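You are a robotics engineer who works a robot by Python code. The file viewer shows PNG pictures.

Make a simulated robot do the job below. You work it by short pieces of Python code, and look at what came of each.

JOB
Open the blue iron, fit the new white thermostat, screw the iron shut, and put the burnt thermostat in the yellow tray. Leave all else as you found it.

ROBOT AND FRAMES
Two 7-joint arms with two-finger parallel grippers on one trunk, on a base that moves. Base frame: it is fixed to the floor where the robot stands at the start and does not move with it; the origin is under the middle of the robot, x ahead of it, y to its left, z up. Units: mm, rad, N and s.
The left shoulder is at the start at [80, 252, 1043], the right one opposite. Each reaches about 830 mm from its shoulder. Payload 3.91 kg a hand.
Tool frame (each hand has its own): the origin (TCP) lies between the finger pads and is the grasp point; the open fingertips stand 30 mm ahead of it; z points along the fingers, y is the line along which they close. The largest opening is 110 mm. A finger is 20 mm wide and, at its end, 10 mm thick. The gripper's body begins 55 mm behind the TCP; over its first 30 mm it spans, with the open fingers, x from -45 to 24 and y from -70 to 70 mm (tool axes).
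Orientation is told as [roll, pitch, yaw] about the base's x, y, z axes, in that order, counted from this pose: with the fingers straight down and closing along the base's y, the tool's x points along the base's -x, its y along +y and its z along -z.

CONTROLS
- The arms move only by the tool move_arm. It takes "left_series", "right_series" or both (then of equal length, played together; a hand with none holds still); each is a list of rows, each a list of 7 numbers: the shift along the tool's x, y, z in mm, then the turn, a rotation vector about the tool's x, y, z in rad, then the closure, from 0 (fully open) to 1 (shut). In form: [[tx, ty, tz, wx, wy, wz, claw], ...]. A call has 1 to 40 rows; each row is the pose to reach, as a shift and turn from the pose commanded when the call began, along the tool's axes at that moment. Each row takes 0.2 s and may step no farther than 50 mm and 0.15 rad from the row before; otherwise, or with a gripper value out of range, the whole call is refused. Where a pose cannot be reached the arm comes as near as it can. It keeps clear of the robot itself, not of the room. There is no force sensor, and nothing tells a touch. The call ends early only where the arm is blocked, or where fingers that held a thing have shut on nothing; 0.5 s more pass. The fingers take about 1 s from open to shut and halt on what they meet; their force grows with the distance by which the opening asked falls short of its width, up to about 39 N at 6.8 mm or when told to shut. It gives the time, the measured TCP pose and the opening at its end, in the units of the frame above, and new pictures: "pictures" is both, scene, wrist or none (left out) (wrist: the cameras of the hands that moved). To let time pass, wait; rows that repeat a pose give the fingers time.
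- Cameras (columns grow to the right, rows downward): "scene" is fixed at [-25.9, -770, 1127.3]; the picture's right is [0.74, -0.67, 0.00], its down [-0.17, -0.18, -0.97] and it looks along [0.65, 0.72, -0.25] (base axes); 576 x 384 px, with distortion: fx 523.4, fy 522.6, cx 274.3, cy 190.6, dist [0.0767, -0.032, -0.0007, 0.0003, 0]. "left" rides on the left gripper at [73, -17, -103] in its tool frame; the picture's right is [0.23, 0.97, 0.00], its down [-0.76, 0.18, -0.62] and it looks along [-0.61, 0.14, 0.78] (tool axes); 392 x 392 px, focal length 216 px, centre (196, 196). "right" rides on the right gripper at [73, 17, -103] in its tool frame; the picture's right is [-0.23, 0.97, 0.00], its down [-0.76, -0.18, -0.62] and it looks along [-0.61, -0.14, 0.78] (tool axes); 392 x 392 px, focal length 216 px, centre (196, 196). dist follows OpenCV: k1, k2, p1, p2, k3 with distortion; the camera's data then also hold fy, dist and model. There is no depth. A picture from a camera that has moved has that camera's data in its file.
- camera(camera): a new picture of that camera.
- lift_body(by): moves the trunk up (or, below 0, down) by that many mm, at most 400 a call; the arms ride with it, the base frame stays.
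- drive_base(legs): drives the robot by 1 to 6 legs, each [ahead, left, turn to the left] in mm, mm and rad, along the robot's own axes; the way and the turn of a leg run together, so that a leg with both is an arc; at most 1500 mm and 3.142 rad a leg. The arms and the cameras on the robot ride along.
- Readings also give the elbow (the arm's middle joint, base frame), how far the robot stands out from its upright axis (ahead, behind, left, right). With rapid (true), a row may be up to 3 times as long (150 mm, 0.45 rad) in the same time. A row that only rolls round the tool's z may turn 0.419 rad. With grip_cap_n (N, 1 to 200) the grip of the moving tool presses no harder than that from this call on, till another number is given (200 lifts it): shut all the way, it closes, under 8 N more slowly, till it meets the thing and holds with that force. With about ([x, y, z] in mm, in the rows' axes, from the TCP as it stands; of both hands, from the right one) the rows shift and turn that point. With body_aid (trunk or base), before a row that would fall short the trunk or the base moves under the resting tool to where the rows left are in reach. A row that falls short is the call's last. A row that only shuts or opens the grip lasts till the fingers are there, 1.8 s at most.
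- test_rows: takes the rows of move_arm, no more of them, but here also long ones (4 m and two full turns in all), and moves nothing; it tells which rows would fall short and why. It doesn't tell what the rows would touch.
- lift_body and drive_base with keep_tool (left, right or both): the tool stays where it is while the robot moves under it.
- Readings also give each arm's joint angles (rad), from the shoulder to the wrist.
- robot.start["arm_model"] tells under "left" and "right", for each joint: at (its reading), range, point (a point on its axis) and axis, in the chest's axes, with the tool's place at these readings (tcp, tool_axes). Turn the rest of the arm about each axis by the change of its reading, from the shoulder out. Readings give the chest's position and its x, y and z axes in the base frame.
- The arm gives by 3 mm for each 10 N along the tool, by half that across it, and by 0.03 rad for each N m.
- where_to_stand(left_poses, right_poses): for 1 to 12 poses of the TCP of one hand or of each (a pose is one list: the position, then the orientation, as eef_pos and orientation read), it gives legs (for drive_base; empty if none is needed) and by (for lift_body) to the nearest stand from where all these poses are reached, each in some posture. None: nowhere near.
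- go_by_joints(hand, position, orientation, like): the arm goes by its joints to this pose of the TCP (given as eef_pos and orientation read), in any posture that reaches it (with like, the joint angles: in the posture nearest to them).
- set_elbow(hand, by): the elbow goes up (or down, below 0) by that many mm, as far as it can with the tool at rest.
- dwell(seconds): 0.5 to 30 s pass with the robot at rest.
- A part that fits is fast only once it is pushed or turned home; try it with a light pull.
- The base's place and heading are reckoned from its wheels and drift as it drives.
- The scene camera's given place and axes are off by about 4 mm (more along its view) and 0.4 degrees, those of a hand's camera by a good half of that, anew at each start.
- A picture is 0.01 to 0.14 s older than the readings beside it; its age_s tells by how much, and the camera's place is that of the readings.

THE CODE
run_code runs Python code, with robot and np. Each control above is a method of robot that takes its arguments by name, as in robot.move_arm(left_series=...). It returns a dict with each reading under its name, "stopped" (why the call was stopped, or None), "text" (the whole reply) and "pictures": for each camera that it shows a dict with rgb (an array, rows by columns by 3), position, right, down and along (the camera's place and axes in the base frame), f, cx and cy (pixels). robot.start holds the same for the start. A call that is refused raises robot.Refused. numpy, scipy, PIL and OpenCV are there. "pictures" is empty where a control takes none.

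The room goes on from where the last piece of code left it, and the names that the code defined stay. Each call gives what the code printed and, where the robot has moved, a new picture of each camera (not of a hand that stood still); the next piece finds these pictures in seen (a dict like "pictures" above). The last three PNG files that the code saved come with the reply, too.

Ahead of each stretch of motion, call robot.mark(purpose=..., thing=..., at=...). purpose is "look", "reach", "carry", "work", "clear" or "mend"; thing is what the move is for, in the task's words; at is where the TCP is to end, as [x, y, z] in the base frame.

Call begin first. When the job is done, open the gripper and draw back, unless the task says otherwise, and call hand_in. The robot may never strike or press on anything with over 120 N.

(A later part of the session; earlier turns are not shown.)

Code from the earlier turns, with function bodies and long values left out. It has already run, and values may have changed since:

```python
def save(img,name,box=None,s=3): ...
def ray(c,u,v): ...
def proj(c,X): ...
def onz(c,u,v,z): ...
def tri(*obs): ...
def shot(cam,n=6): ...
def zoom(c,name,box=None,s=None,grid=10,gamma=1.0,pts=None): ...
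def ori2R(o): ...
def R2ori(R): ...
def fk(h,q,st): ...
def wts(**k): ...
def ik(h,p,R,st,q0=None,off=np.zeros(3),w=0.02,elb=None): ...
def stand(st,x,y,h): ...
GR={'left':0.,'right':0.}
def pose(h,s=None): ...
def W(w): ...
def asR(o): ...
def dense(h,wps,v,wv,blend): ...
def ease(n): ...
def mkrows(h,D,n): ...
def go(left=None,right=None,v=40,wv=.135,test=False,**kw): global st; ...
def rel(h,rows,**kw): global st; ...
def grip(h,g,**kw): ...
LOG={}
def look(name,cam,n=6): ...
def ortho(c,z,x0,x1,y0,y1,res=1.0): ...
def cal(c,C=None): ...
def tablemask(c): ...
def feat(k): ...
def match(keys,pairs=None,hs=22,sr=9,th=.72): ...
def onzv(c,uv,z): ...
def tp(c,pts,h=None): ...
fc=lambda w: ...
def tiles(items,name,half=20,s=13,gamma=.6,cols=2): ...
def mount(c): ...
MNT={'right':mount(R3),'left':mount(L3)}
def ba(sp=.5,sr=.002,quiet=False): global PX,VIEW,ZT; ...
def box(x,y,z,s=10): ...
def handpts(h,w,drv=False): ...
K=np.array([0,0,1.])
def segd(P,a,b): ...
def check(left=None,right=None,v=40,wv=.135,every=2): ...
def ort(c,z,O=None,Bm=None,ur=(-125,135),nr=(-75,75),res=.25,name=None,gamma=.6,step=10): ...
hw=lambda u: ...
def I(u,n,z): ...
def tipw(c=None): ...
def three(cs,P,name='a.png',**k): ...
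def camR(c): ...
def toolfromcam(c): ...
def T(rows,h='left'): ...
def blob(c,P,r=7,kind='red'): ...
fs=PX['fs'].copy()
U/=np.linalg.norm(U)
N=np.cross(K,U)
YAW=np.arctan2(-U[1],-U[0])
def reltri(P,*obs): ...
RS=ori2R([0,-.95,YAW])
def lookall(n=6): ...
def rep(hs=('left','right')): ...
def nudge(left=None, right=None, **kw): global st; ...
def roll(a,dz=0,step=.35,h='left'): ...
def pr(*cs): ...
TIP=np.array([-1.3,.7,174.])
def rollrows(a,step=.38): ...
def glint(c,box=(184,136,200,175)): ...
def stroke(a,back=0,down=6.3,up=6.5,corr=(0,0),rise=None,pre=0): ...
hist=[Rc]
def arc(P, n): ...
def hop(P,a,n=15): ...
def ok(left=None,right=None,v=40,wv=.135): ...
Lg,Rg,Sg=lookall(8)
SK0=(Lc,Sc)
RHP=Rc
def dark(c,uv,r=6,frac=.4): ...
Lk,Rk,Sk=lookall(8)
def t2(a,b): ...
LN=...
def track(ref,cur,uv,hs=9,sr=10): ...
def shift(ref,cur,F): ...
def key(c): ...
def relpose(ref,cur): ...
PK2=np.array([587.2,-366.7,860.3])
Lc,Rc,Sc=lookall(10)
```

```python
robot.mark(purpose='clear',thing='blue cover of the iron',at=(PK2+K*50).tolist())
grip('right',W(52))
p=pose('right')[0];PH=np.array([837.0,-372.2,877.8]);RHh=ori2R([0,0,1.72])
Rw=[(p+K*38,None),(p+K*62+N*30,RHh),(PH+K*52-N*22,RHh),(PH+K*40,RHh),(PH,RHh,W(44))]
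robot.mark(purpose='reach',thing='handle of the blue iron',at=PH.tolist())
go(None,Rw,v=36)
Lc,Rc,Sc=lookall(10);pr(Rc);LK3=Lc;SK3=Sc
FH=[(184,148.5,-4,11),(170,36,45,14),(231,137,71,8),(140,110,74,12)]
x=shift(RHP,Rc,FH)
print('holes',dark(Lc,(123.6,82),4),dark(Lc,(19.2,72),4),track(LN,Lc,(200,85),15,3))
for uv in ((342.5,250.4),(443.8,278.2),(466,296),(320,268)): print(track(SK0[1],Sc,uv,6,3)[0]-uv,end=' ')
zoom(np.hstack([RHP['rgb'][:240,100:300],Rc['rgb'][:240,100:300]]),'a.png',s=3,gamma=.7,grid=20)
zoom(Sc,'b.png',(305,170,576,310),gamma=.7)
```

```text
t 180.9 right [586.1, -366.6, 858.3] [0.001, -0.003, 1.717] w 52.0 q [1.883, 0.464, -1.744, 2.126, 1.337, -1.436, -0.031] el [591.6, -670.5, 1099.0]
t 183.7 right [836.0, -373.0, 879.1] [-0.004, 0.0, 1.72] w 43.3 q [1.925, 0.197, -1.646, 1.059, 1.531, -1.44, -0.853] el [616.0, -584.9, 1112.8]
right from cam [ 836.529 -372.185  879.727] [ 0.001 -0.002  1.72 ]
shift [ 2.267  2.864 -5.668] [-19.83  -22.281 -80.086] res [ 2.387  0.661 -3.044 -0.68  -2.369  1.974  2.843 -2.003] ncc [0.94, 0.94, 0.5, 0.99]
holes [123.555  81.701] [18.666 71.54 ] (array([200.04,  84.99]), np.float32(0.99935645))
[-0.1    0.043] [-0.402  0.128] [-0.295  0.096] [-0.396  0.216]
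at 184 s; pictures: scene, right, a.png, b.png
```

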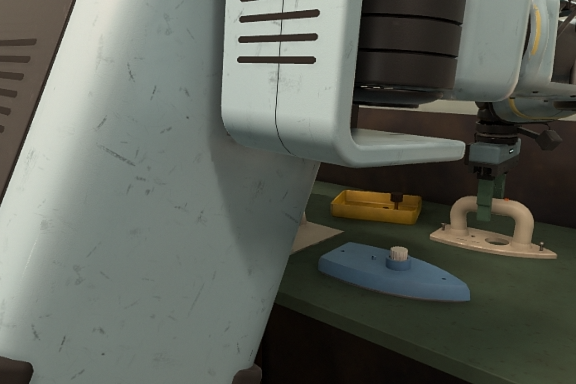

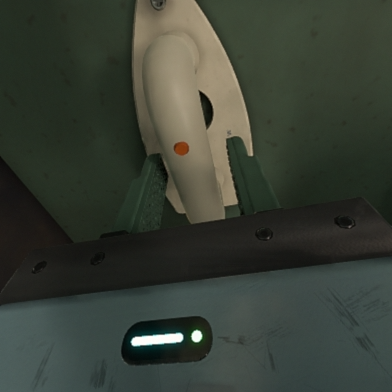

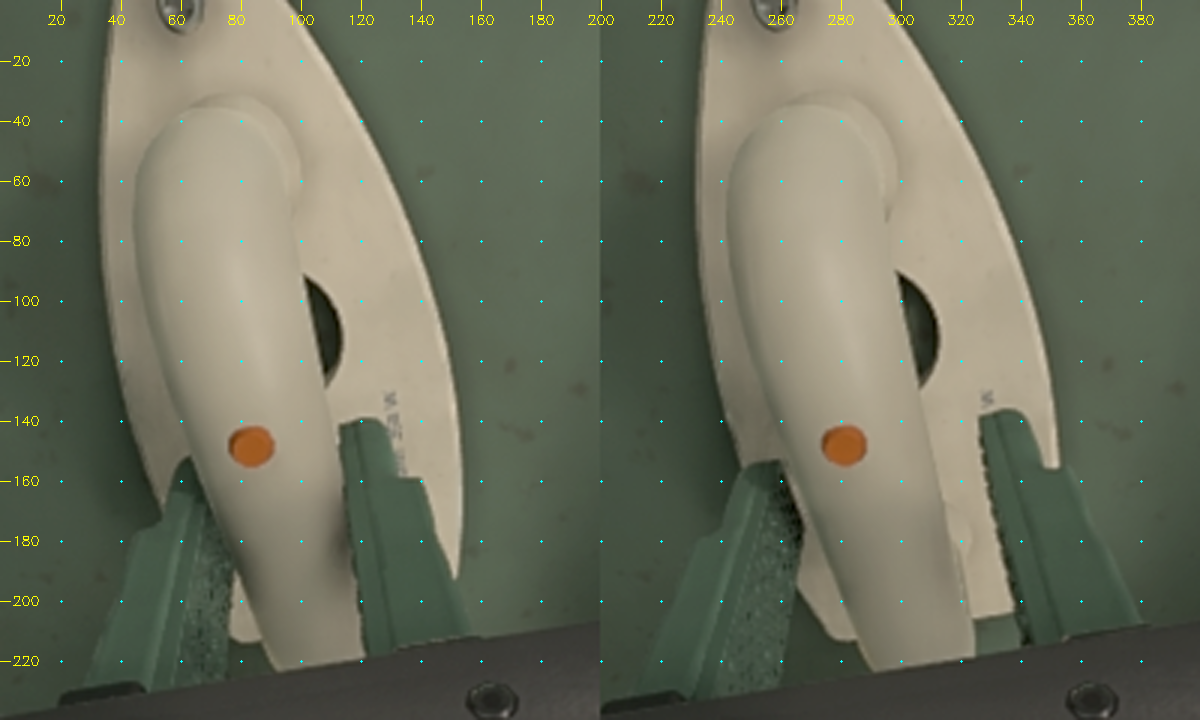

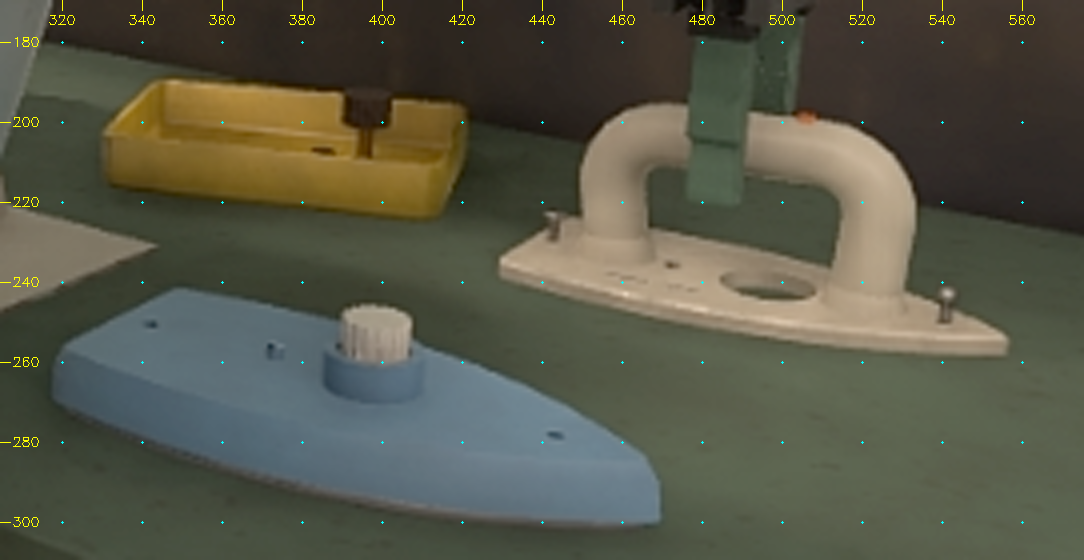

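```python
FH=[(184,148.5,-4,11),(170,36,45,14),(207,108,71,16),(140,110,74,12),(225,50,74,12)]
x=shift(RHP,Rc,FH)
rel('right',[[x[0],x[1],min(x[2],1.2),0,0,0,W(38)]])
grip('right',1.,grip_cap_n=200)
Lh,Rh,Sh=lookall(8);pr(Rh);x=shift(RHP,Rh,FH)
p=pose('right')[0];PH2=np.array([584.4,-349.4,904.9]);RH2=ori2R([-.002,0,1.7115])
robot.mark(purpose='carry',thing='handle of the blue iron',at=PH2.tolist())
Rw=[(p+K*55,None),(p+K*73-N*25-U*6,None),(PH2+K*48+N*20+U*5,RH2),(PH2+K*40,RH2),(PH2+K*19,RH2)]
go(None,Rw,v=24)
Lc,Rc,Sc=lookall(10);pr(Rc);d,w=relpose(Rg,Rc)
x=shift(Rg,Rc,[FH[0],FH[1],(231,140,71,8),(160,140,10,12)]);x=shift(RHP,Rc,[FH[0],FH[1],(231,140,71,8),(160,140,10,12)])
zoom(np.vstack([Sg['rgb'][200:310,310:480],Sc['rgb'][200:310,310:480]]),'b.png',gamma=.7,grid=10)
zoom(np.hstack([Rg['rgb'][:240,100:300],Rc['rgb'][:240,100:300]]),'a.png',s=3,gamma=.7,grid=20)
```

```text
shift [ 1.322  0.213 -3.18 ] [ -0.103 -25.889 -21.204] res [ 0.854  0.341 -1.033  1.161  1.688  2.608 -0.297 -3.385 -1.13  -1.304] ncc [0.94, 0.94, 0.91, 0.99, 1.0]
t 184.4 right [836.1, -373.9, 881.7] [-0.004, 0.0, 1.72] w 37.4 q [1.93, 0.199, -1.642, 1.061, 1.532, -1.445, -0.855] el [615.9, -584.9, 1110.9]
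t 185.0 right [836.2, -373.8, 881.8] [-0.002, 0.0, 1.72] w 25.8 q [1.93, 0.199, -1.642, 1.059, 1.532, -1.445, -0.855] el [615.9, -584.9, 1110.9]
right from cam [ 837.286 -373.038  880.224] [ 0.   -0.    1.72]
shift [-0.744 -0.476  4.136] [-3.146  8.352  8.02 ] res [-0.296 -0.157  0.696 -0.313 -0.299 -0.264 -0.06   0.979 -0.145 -0.014] ncc [0.94, 0.95, 1.0, 0.99, 1.0]
t 188.7 right [585.6, -349.5, 923.1] [-0.004, 0.001, 1.71] w 25.8 q [1.991, 0.417, -1.644, 2.138, 1.496, -1.515, 0.012] el [601.4, -659.1, 1133.3]
right from cam [ 585.156 -349.273  922.427] [-0.003 -0.001  1.712]
n 41 rms 0.12 TCP du,dn,dz [-0.019  1.329 18.567] rot mrad [ 2.629  1.962 -1.097]
shift [-0.218  0.243  1.826] [ 0.554 -3.755  0.899] res [ 0.276  0.331  0.077  0.129  0.054 -0.283 -0.419 -0.311] ncc [0.91, 0.86, 0.98, 0.94]
shift [0.039 0.507 1.323] [  4.565  -6.464 -10.828] res [-0.007  0.358  0.277  0.097  0.1   -0.528 -0.338 -0.148] ncc [0.88, 0.74, 0.97, 0.83]
at 189 s; pictures: scene, right, b.png, a.png
```

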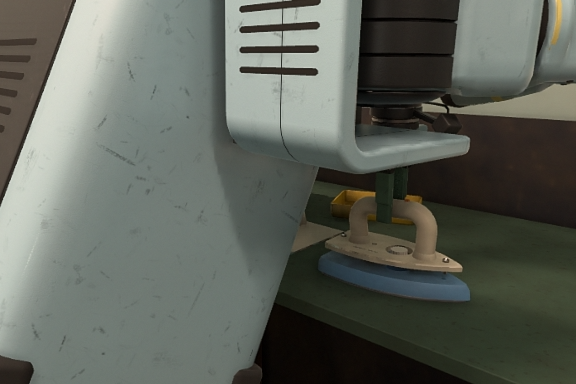

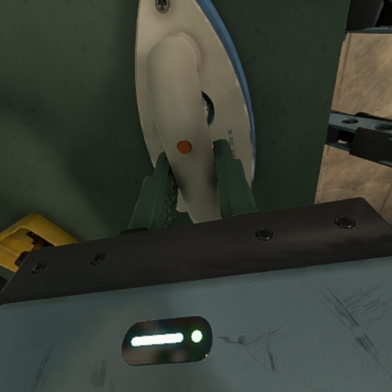

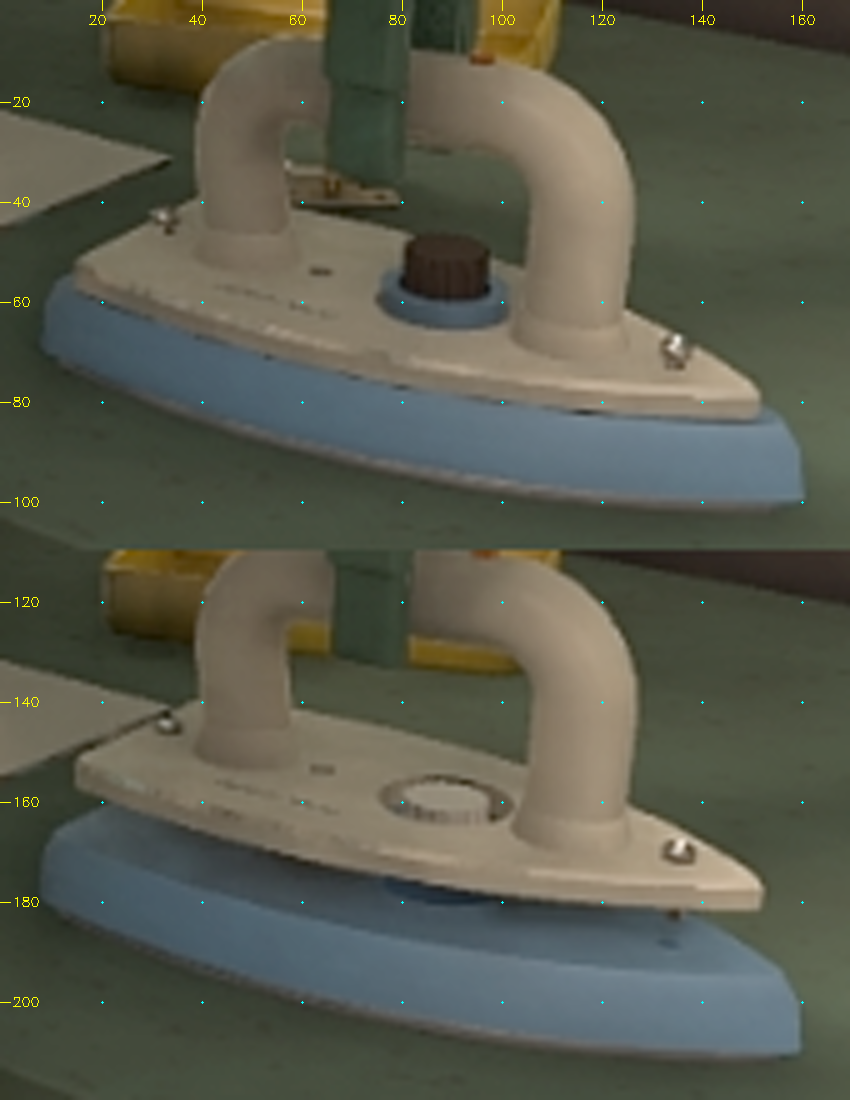

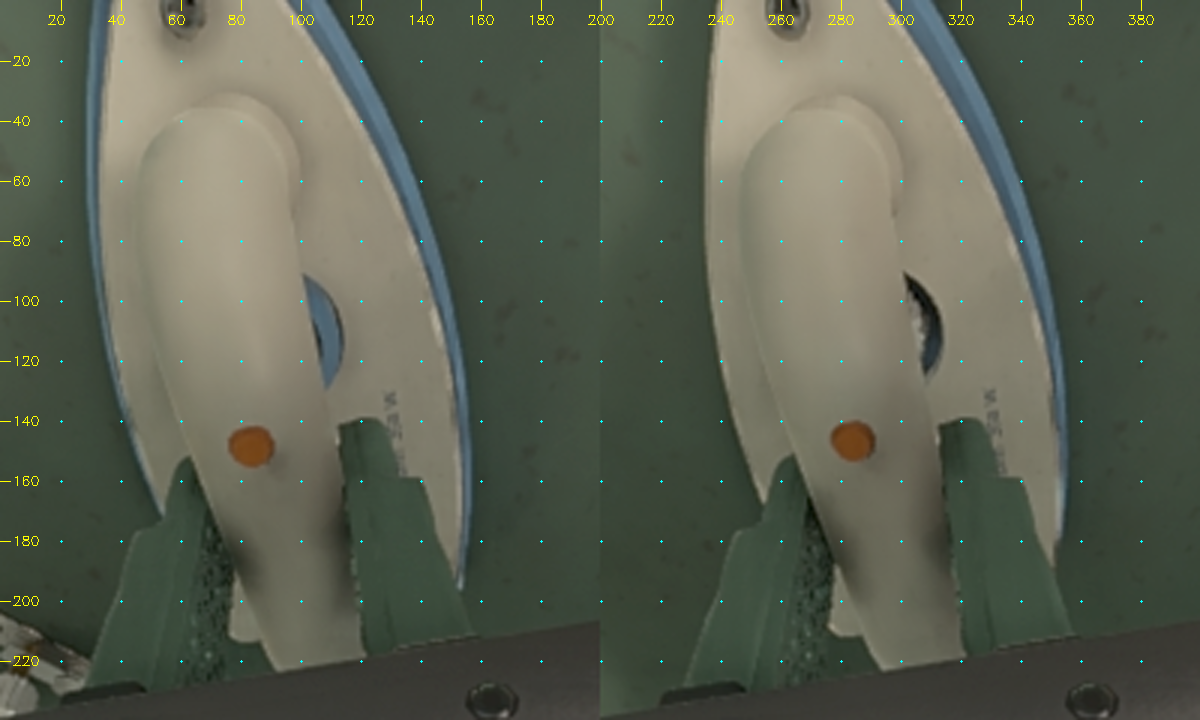

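```python
RH19=Rc
nudge(right=[(.3,-1.1,-.3),(.45,-1.7,-.8)])
Lc,Rc,Sc=lookall(10);pr(Rc);d,w=relpose(Rg,Rc)
def hoff(d,w): return [(d+np.cross(w,[u,0,-76])+[-.5,-.2,-1.9]).round(2) for u in (84,17,-78)]
print(hoff(d,w))
```

```text
t 189.4 right [584.8, -350.0, 922.5] [-0.006, 0.001, 1.71] w 25.8 q [1.99, 0.419, -1.646, 2.142, 1.492, -1.515, 0.014] el [600.2, -655.0, 1131.9]
right from cam [ 584.918 -348.862  921.927] [-0.003  0.002  1.711]
n 43 rms 0.11 TCP du,dn,dz [ 0.106  0.23  17.822] rot mrad [ 4.029  0.063 -0.636]
[array([-0.4 ,  0.28, 15.92]), array([-0.4 ,  0.33, 15.92]), array([-0.4 ,  0.39, 15.93])]
at 189 s; pictures: scene
```

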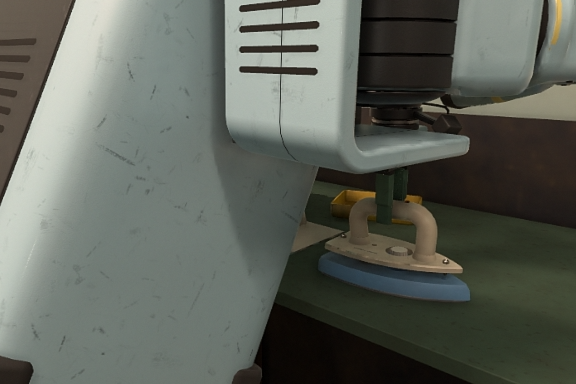

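```python
robot.mark(purpose='work',thing='handle of the blue iron',at=(PH2+K*2).tolist())
nudge(right=[(.15,-.6,-1),(.15,-.6,-3),(.15,-.6,-5),(.15,-.6,-7)])
Lc,Rc,Sc=lookall(10);pr(Rc);d,w=relpose(Rg,Rc);print(hoff(d,w))
for uv in ((466,296),(320,268)): print(track(SK3,Sc,uv,5,3)[0]-uv,end=' ')
zoom(Sc,'a.png',(305,190,485,310),gamma=.7)
```

```text
t 190.5 right [583.5, -349.7, 914.5] [-0.004, 0.001, 1.71] w 25.8 q [1.976, 0.419, -1.656, 2.143, 1.473, -1.506, 0.019] el [601.3, -658.1, 1130.0]
right from cam [ 584.589 -350.109  913.924] [-0.005 -0.001  1.71 ]
n 50 rms 0.1 TCP du,dn,dz [ 0.353 -1.088 10.037] rot mrad [ 2.501  1.712 -0.655]
[array([-0.28, -1.15,  7.99]), array([-0.28, -1.11,  8.11]), array([-0.28, -1.05,  8.27])]
[-0.028 -0.139] [-0.008  0.05 ]
at 191 s; pictures: scene, right, a.png
```

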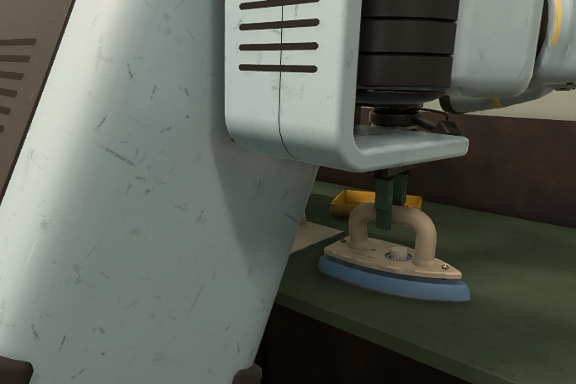

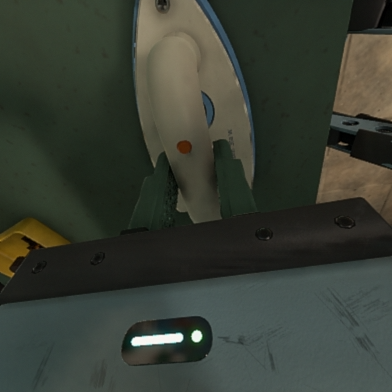

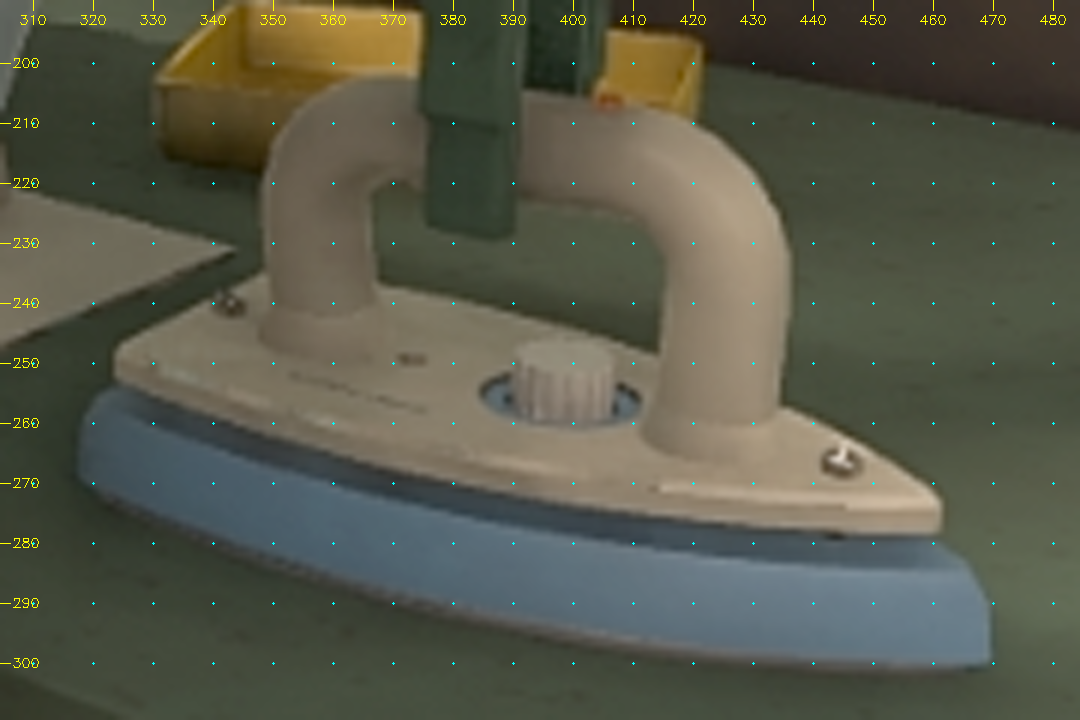

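```python
nudge(right=[(0,.3,-2),(.1,.6,-4),(.1,.8,-6),(.1,.8,-8),(.1,.8,-9.5)])
Lc,Rc,Sc=lookall(12);pr(Rc);d,w=relpose(Rg,Rc);print(hoff(d,w))
for uv in ((466,296),(320,268),(458,280),(326,255),(406,211)): print(track(Sg,Sc,uv,5,3)[0]-uv,end=' ')
zoom(np.vstack([Sg['rgb'][200:310,310:480],Sc['rgb'][200:310,310:480]]),'a.png',gamma=.7,grid=10)
tiles([(Sg,(342,243)),(Sc,(342,243)),(Sg,(444,270)),(Sc,(444,270))],'b.png',half=9,s=28,gamma=.7)
```

```text
t 191.8 right [583.9, -349.2, 908.0] [-0.006, 0.001, 1.71] w 25.8 q [1.984, 0.415, -1.682, 2.138, 1.464, -1.485, 0.017] el [604.6, -655.4, 1127.1]
right from cam [ 584.663 -349.248  907.133] [-0.004 -0.002  1.71 ]
n 54 rms 0.11 TCP du,dn,dz [ 0.36  -0.499  3.056] rot mrad [ 3.334  2.189 -0.673]
[array([-0.31, -0.5 ,  0.97]), array([-0.31, -0.46,  1.12]), array([-0.31, -0.39,  1.33])]
[-0.302  0.1  ] [-0.326  0.203] [-0.54  -0.257] [-0.166 -0.031] [-0.524 -0.086]
at 192 s; pictures: scene, right, a.png, b.png
```

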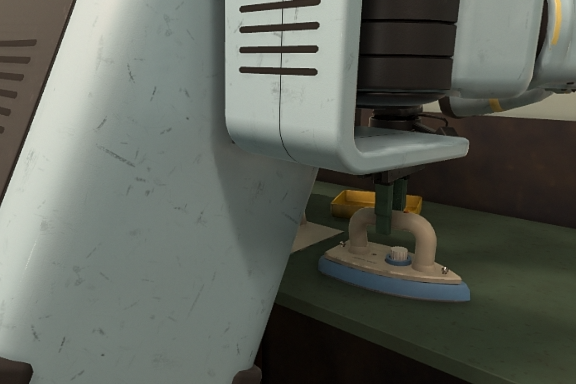

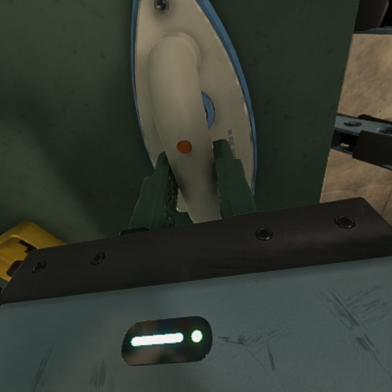

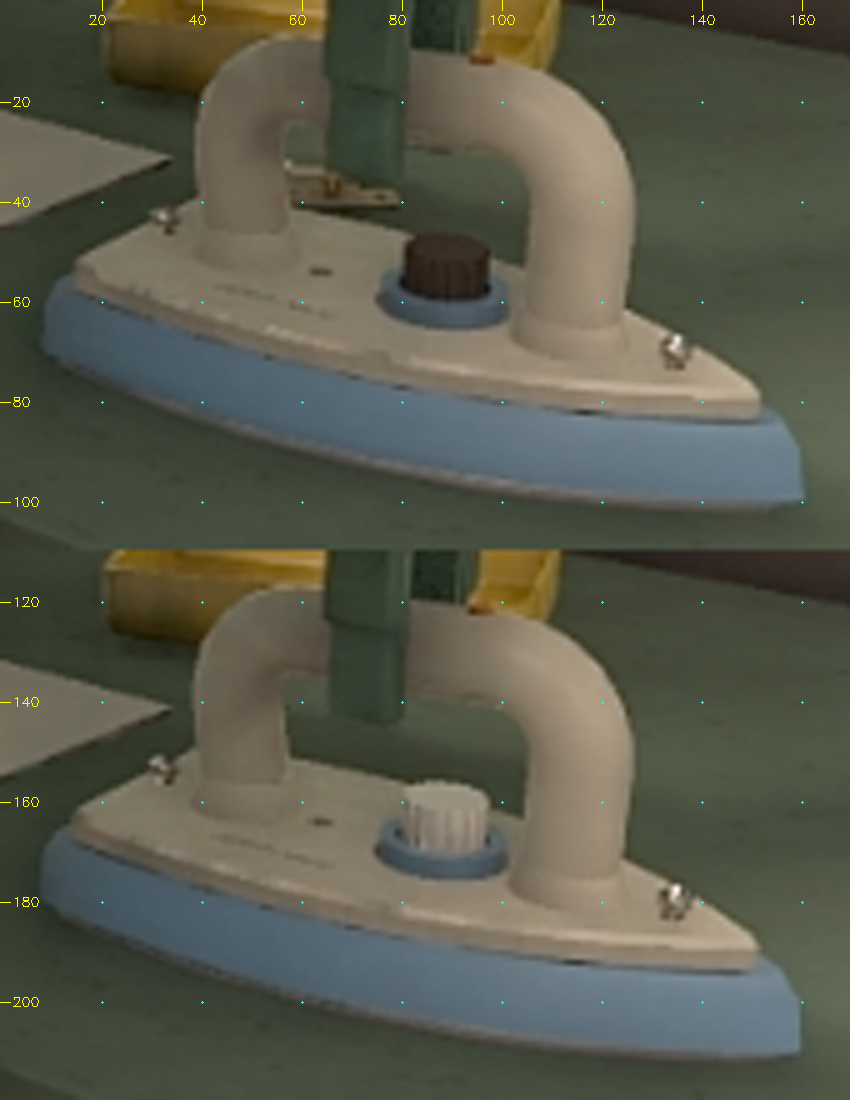

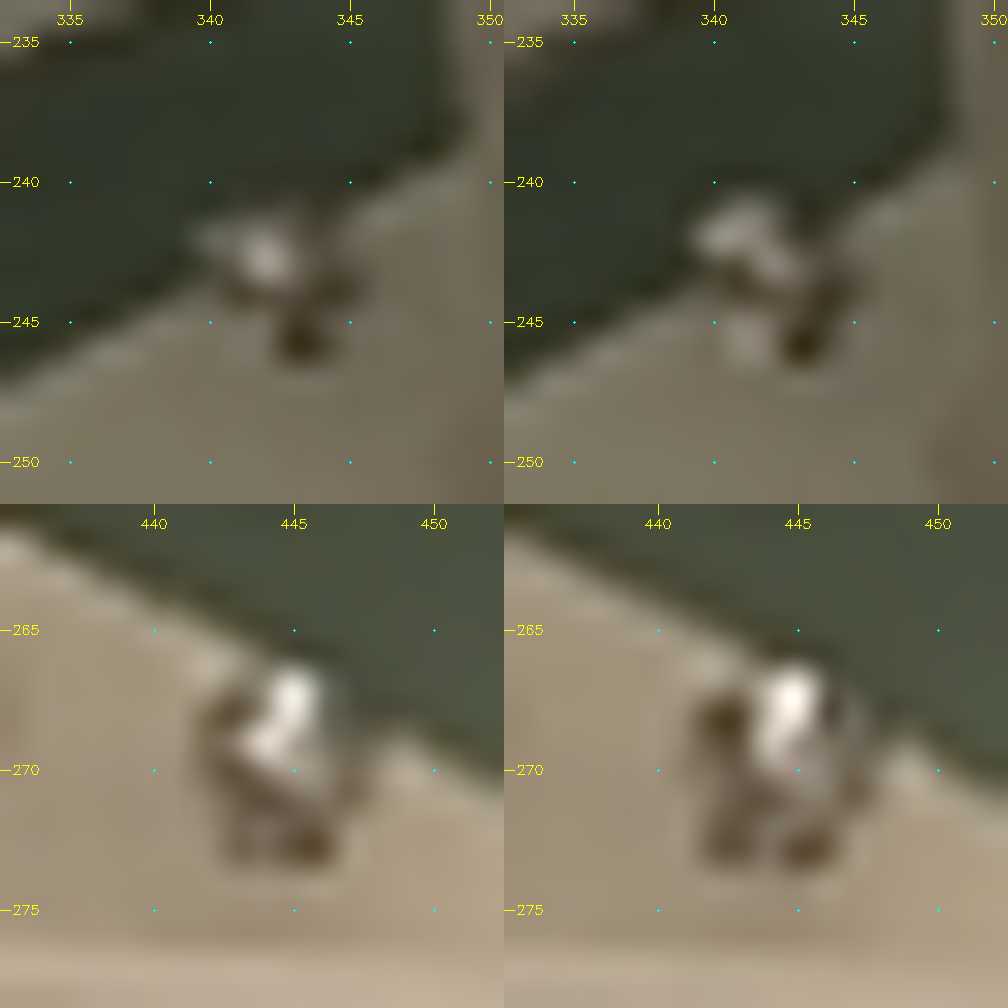

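```python
robot.mark(purpose='clear',thing='handle of the blue iron',at=I(20,0,925).tolist())
nudge(right=[(0,0,1.5,0,W(46))])
p=pose('right')[0]
PSp=np.array([596.4,-434.2,857.0])   # commanded pose of the earlier steadying press
Rw=[(I(12,0,925),ori2R([0,-.15,YAW]),W(48)),(I(62,0,925),ori2R([0,-.6,YAW]),W(48)),(PSp+K*28+U*4,RS,W(44)),(PSp+K*9+U*1,RS,W(38))]
YT=.45;RT_=ori2R([0,0,YT]);fs2=fs+K*3.2
PL=fs2+K*7-RT_@TIP
pl=pose('left')[0]
Lw=[(I(-70,-5,1106),[0,0,.25])]
check(Lw,Rw,every=2);print(ok(Lw,Rw))
```

```text
t 192.4 right [582.6, -349.2, 907.2] [-0.006, 0.001, 1.71] w 46.0 q [1.983, 0.414, -1.682, 2.14, 1.461, -1.484, 0.023] el [601.0, -657.4, 1127.1]
0 LR 104 L-Rarm 86 iron 133 9 card 35 134 [161, 150] minz 880 l[ 2.5  0.7 -1.5  2.3  2.1 -1.6  1.6] 0.0 r[ 2.   0.4 -1.7  2.2  1.5 -1.5  0. ] 0.0
2 LR 132 L-Rarm 118 iron 108 11 card 35 171 [163, 208] minz 893 l[ 2.5  0.6 -1.5  2.2  2.1 -1.6  1.7] 0.0 r[ 1.9  0.7 -1.6  2.2  1.5 -1.3 -0.1] 0.0
4 LR 162 L-Rarm 164 iron 80 11 card 52 206 [166, 273] minz 894 l[ 2.5  0.5 -1.5  2.2  2.1 -1.6  1.8] 0.0 r[ 1.8  0.9 -1.5  2.3  1.6 -1.1 -0.4] 0.0
6 LR 151 L-Rarm 209 iron 50 10 card 78 224 [169, 325] minz 878 l[ 2.5  0.4 -1.5  2.1  2.1 -1.5  1.9] 0.0 r[ 1.7  1.  -1.5  2.2  1.8 -0.9 -0.8] 0.0
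8 LR 143 L-Rarm 245 iron 29 7 card 104 233 [171, 355] minz 839 l[ 2.5  0.3 -1.6  2.   2.1 -1.5  1.9] 0.0 r[ 1.5  1.1 -1.4  2.1  2.  -0.8 -1.1] 0.0
9 LR 143 L-Rarm 244 iron 27 6 card 108 232 [171, 353] minz 830 l[ 2.5  0.3 -1.6  2.   2.  -1.5  1.9] 0.0 r[ 1.4  1.1 -1.4  2.1  2.  -0.8 -1.1] 0.0
True
at 192 s; pictures: scene, right
```

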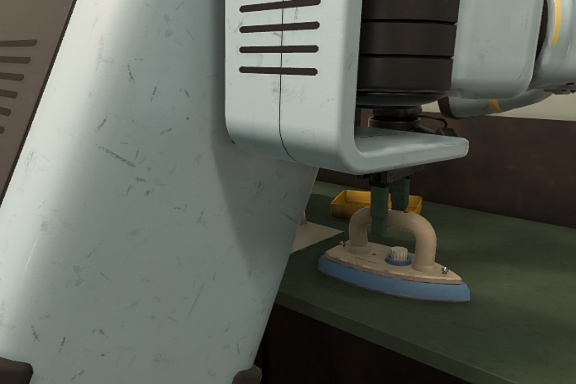

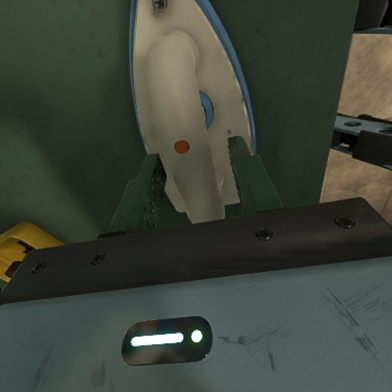

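```python
Lw=[(I(55,0,1106),[0,0,.35]),(np.r_[PL[:2],1092]-U*5,RT_),(np.r_[PL[:2],1075],RT_),(PL,RT_)]
check(Lw,Rw,v=30,every=1);print(ok(Lw,Rw,v=30))
```

```text
0 LR 100 L-Rarm 81 iron 130 9 card 35 133 [161, 147] minz 879 l[ 2.5  0.7 -1.5  2.3  2.1 -1.6  1.6] 0.0 r[ 2.   0.4 -1.7  2.2  1.5 -1.5  0. ] 0.0
1 LR 93 L-Rarm 76 iron 110 10 card 35 143 [163, 164] minz 887 l[ 2.5  0.6 -1.5  2.2  2.1 -1.6  1.7] 0.0 r[ 2.   0.5 -1.6  2.2  1.5 -1.4 -0. ] 0.0
2 LR 86 L-Rarm 70 iron 84 11 card 49 156 [165, 187] minz 894 l[ 2.5  0.5 -1.5  2.2  2.1 -1.6  1.7] 0.0 r[ 2.   0.6 -1.6  2.2  1.5 -1.4 -0.1] 0.0
3 LR 85 L-Rarm 69 iron 57 11 card 73 172 [167, 209] minz 893 l[ 2.5  0.4 -1.5  2.1  2.1 -1.6  1.8] 0.0 r[ 1.9  0.7 -1.6  2.2  1.5 -1.3 -0.1] 0.0
4 LR 83 L-Rarm 68 iron 34 11 card 100 187 [169, 232] minz 893 l[ 2.5  0.3 -1.5  2.   2.1 -1.5  1.9] 0.0 r[ 1.9  0.7 -1.6  2.3  1.5 -1.2 -0.2] 0.0
5 LR 72 L-Rarm 67 iron 26 11 card 128 199 [170, 254] minz 894 l[ 2.5  0.2 -1.5  1.9  2.  -1.5  1.9] 0.0 r[ 1.9  0.8 -1.5  2.3  1.5 -1.2 -0.3] 0.0
6 LR 58 L-Rarm 66 iron 26 11 card 147 207 [172, 275] minz 894 l[ 2.5  0.2 -1.6  1.8  2.  -1.5  1.9] 0.0 r[ 1.8  0.9 -1.5  2.3  1.6 -1.1 -0.4] 0.0
7 LR 42 L-Rarm 66 iron 25 11 card 165 215 [173, 296] minz 894 l[ 2.5  0.1 -1.6  1.7  2.  -1.5  1.9] 0.0 r[ 1.8  1.  -1.5  2.3  1.7 -1.  -0.5] 0.0
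8 LR 28 L-Rarm 72 iron 25 10 card 185 220 [175, 312] minz 885 l[ 2.5 -0.  -1.6  1.6  2.  -1.5  2. ] 0.0 r[ 1.7  1.  -1.5  2.2  1.7 -0.9 -0.6] 0.0
9 LR 13 L-Rarm 65 iron 21 10 card 203 225 [174, 328] minz 876 l[ 2.5 -0.1 -1.6  1.5  2.  -1.5  2. ] 0.0 r[ 1.6  1.1 -1.5  2.2  1.8 -0.9 -0.8] 0.0
10 LR 9 L-Rarm 66 iron 24 9 card 210 230 [167, 343] minz 868 l[ 2.5 -0.1 -1.6  1.5  2.  -1.5  2.1] 0.0 r[ 1.6  1.1 -1.5  2.2  1.9 -0.8 -0.9] 0.0
11 LR 17 L-Rarm 80 iron 15 9 card 202 235 [151, 358] minz 849 l[ 2.4 -0.2 -1.7  1.5  2.  -1.4  2.1] 0.0 r[ 1.5  1.1 -1.4  2.1  2.  -0.8 -1.1] 0.0
12 LR 15 L-Rarm 75 iron 15 7 card 198 233 [139, 355] minz 835 l[ 2.4 -0.2 -1.7  1.5  2.  -1.4  2.1] 0.0 r[ 1.5  1.1 -1.4  2.1  2.  -0.8 -1.1] 0.0
13 LR 13 L-Rarm 73 iron 13 6 card 196 232 [135, 353] minz 830 l[ 2.4 -0.2 -1.7  1.5  1.9 -1.4  2.1] 0.0 r[ 1.4  1.1 -1.4  2.1  2.  -0.8 -1.1] 0.0
True
at 192 s; pictures: scene
```

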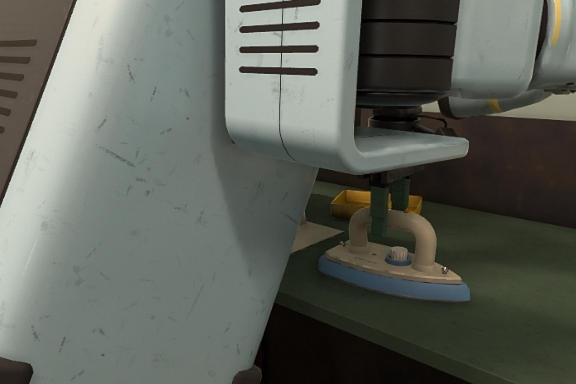

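```python
lr=mkrows('left',dense('left',Lw,30,.135,0),15);rr=mkrows('right',dense('right',Rw,30,.135,0),11);rr+=[rr[-1]]*4
robot.mark(purpose='carry',thing='screwdriver to the front screw of the blue iron',at=PL.tolist())
st=robot.move_arm(left_series=lr,right_series=rr);GR['right']=rr[-1][6];rep()
Lc,Rc,Sc=lookall(10);pr(Lc,Rc)
tiles([(LOG['R12'],(188,140)),(Rc,(188,142)),(Lc,(195,102)),(Sc,(444,266))],'a.png',half=16,s=16)
```

```text
t 195.8 left [594.9, -433.0, 1018.1] [0.002, -0.002, 0.446] w 28.9 q [2.389, -0.162, -1.717, 1.548, 1.939, -1.388, 2.093] el [589.5, -130.1, 1255.9]
t 195.8 right [597.6, -437.0, 866.7] [0.004, -0.947, 1.715] w 37.5 q [1.45, 1.082, -1.436, 2.08, 2.007, -0.763, -1.148] el [442.7, -826.8, 1048.3]
left from cam [ 592.765 -433.723 1019.972] [0.    0.    0.445]
right from cam [ 597.752 -435.137  865.849] [ 0.004 -0.952  1.716]
at 196 s; pictures: scene, right, left, a.png
```

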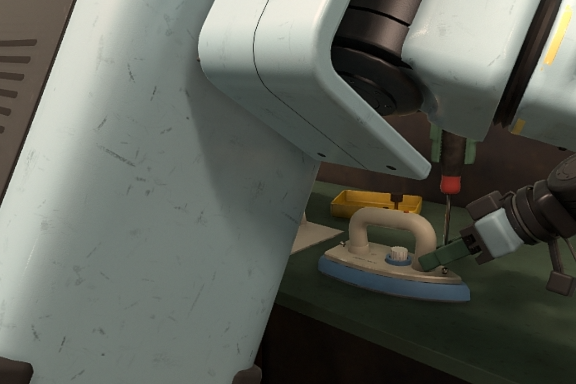

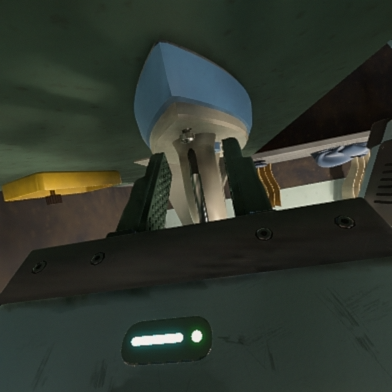

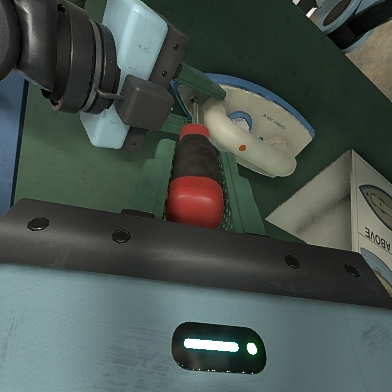

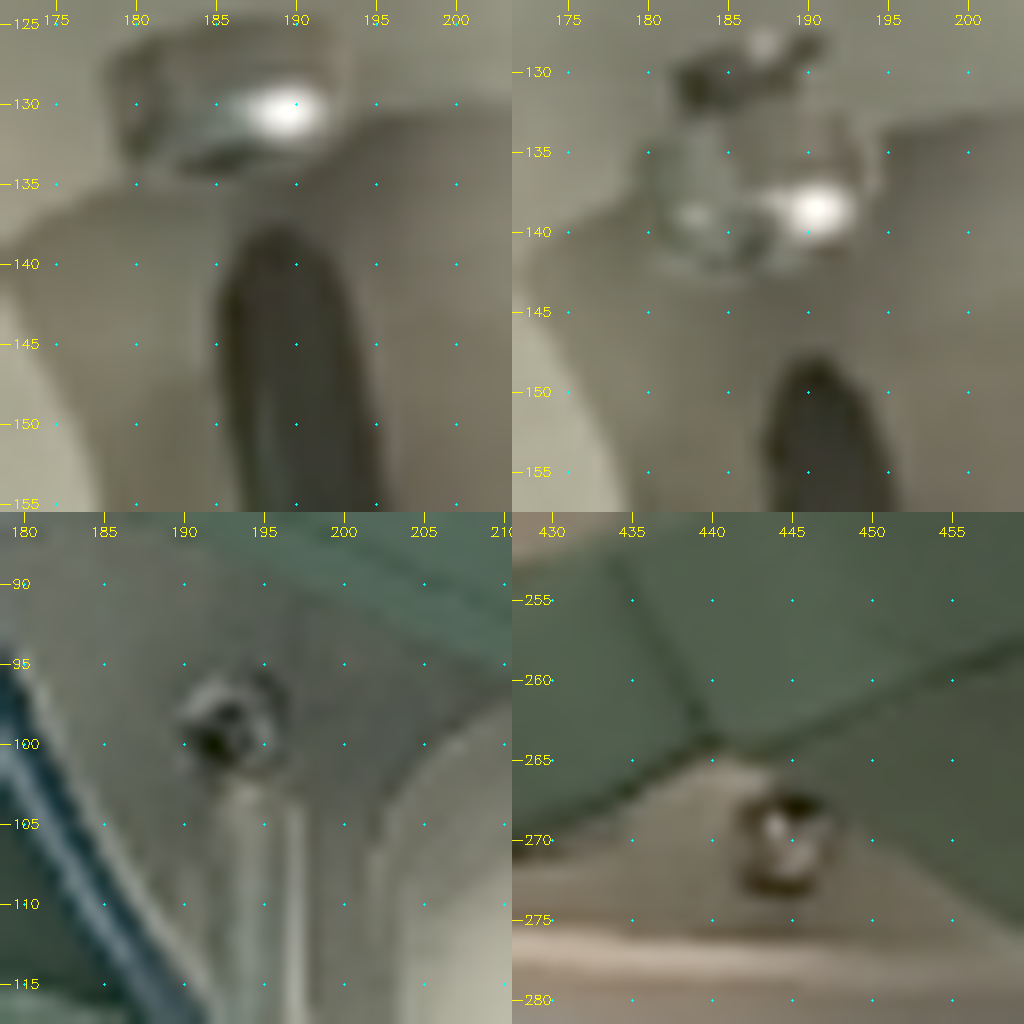

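```python
d,e=reltri(fs2,(Rc,(186.6,137.3),(190.3,147.5)),(Lc,(193.3,99.0),(195.0,101)));print(d,e)
robot.mark(purpose='work',thing='front screw of the blue iron',at=(PL-K*11).tolist())
nudge(left=[(-d[0]*f,-d[1]*f,-f) for f in (.4,.8,1,1)],right=[(-.5,-.4,-3),(-1,-.8,-6),(-1,-.8,-8.2),(-1,-.8,-9.2)])
Lc,Rc,Sc=lookall(10);pr(Lc,Rc);print(glint(Rc))
tiles([(hist[-1],(189,152)),(Rc,(189,152)),(Lc,(195,102)),(Sc,(444,266))],'a.png',half=16,s=16)
```

```text
[-2.196 -0.636  6.02 ] [0.166 0.166]
t 196.9 left [596.0, -436.1, 1018.6] [0.001, -0.001, 0.444] w 28.9 q [2.386, -0.169, -1.717, 1.534, 1.939, -1.389, 2.087] el [591.2, -132.5, 1252.5]
t 196.9 right [597.3, -434.6, 859.2] [0.0, -0.954, 1.716] w 37.5 q [1.431, 1.073, -1.436, 2.068, 2.005, -0.754, -1.166] el [442.1, -829.6, 1044.7]
left from cam [ 594.857 -435.521 1018.323] [0.001 0.001 0.444]
right from cam [ 597.599 -434.535  858.915] [ 0.002 -0.955  1.716]
[192.447 149.49 ]
at 197 s; pictures: scene, right, a.png
```

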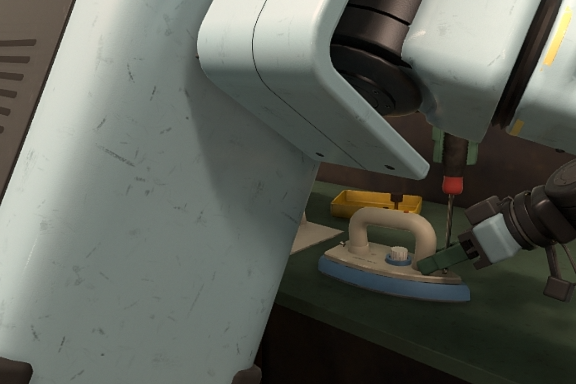

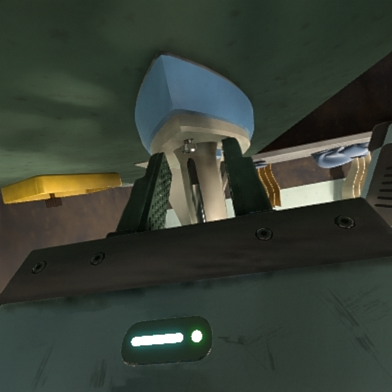

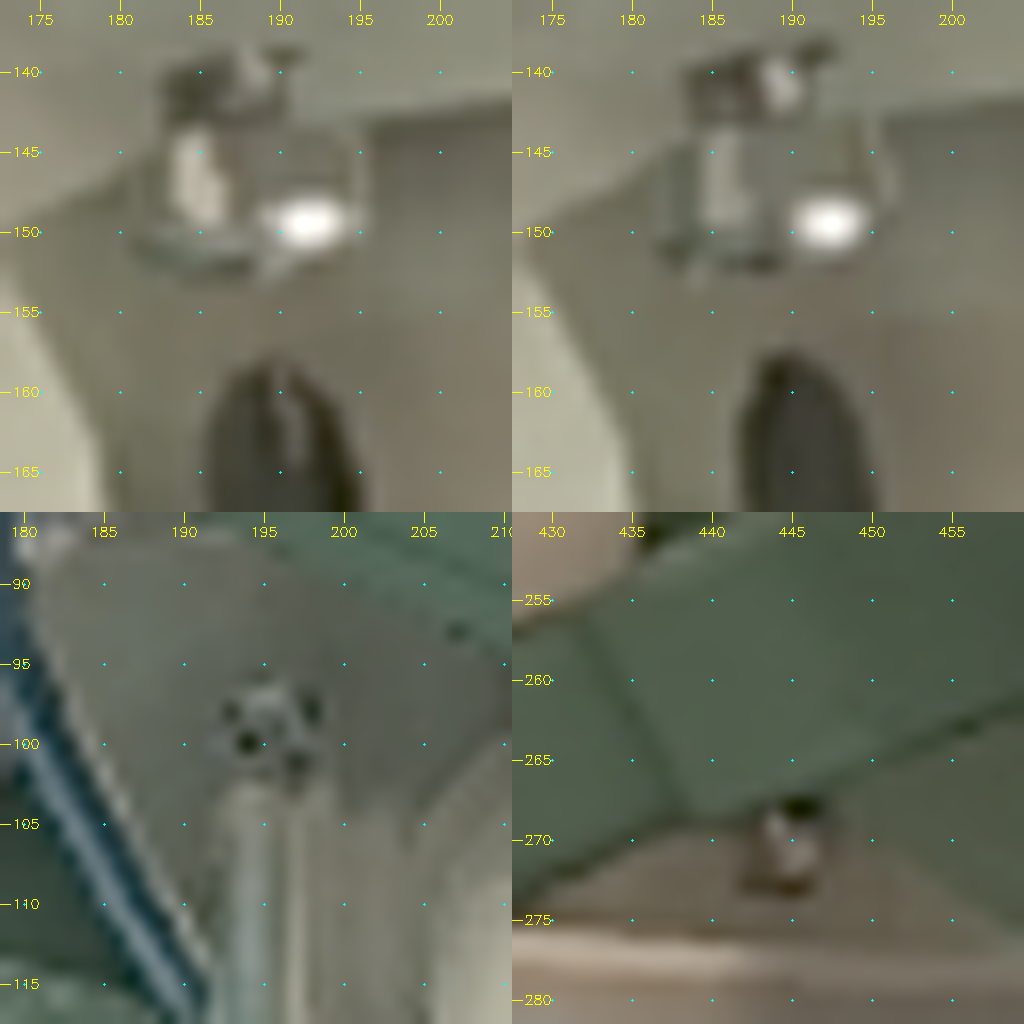

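```python
hist2=[Rc];g0=glint(Rc)
stroke(4.82,down=7.6,up=7.2)
Lc,Rc,Sc=lookall(8);pr(Lc);hist2.append(Rc);print(glint(Rc)-g0)
tiles([(hist2[0],(189,150)),(Rc,(189,150)),(Lc,(195,102)),(Sc,(444,266))],'a.png',half=16,s=16)
```

```text
t 200.8 left [596.8, -435.6, 1017.7] [0.0, -0.005, 1.957] w 28.9 q [2.131, -0.166, -1.482, 1.52, 1.676, -1.651, -2.628] el [608.7, -127.1, 1183.4]
left from cam [ 597.241 -436.048 1019.278] [ 0.001 -0.002  1.96 ]
[-0.137 -0.989]
at 201 s; pictures: scene, left, a.png
```

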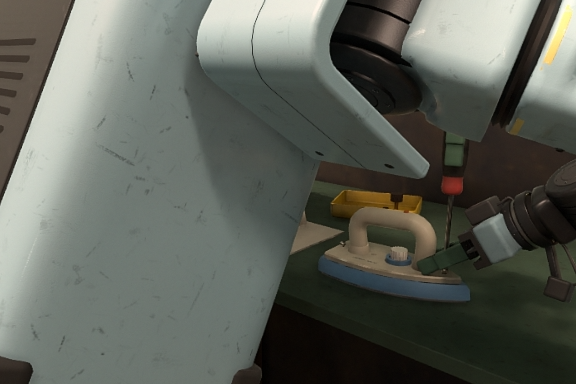

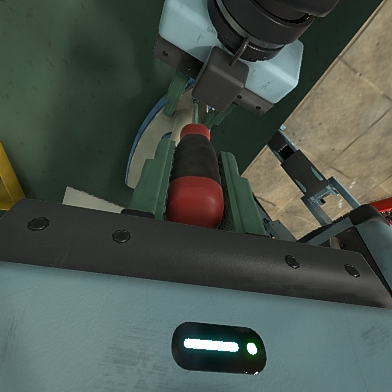

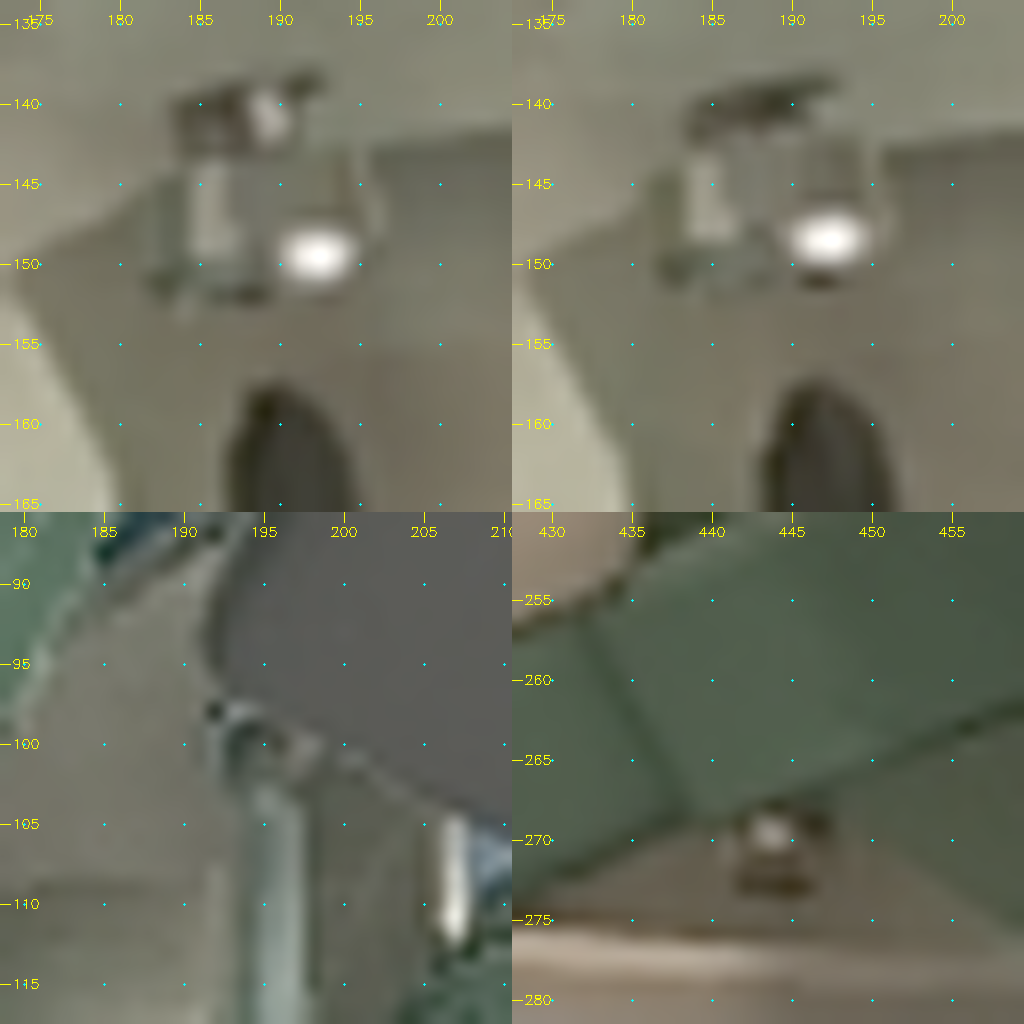

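```python
for i in range(3):
    g0=glint(Rc)
    if stroke(4.82,back=-4.77,down=7.9,up=7.3): break
    Lc,Rc,Sc=lookall(6);hist2.append(Rc);d=glint(Rc)-g0;print('px',d,glint(Rc))
    if not(-1.6<d[1]<-.55 and abs(d[0])<1.2) or st['left_elbow'][2]<1155: break
tiles([(c,(189,150)) for c in hist2[-3:]+[LOG['R13']]],'a.png',half=16,s=16)
```

```text
t 207.5 left [597.6, -435.5, 1017.3] [-0.002, -0.003, 1.957] w 28.9 q [2.133, -0.168, -1.489, 1.522, 1.677, -1.644, -2.627] el [607.3, -131.3, 1185.3]
px [-0.294 -1.005] [192.017 147.496]
t 214.4 left [596.5, -436.9, 1017.3] [-0.004, -0.001, 1.962] w 28.9 q [2.149, -0.161, -1.504, 1.531, 1.689, -1.625, -2.625] el [608.1, -127.6, 1187.5]
px [-0.027 -1.011] [191.989 146.485]
t 221.2 left [598.1, -437.6, 1015.8] [-0.005, -0.006, 1.961] w 28.9 q [2.145, -0.166, -1.503, 1.524, 1.684, -1.628, -2.627] el [606.3, -130.5, 1186.7]
px [-0.229 -1.043] [191.76  145.442]
at 221 s; pictures: scene, a.png
```

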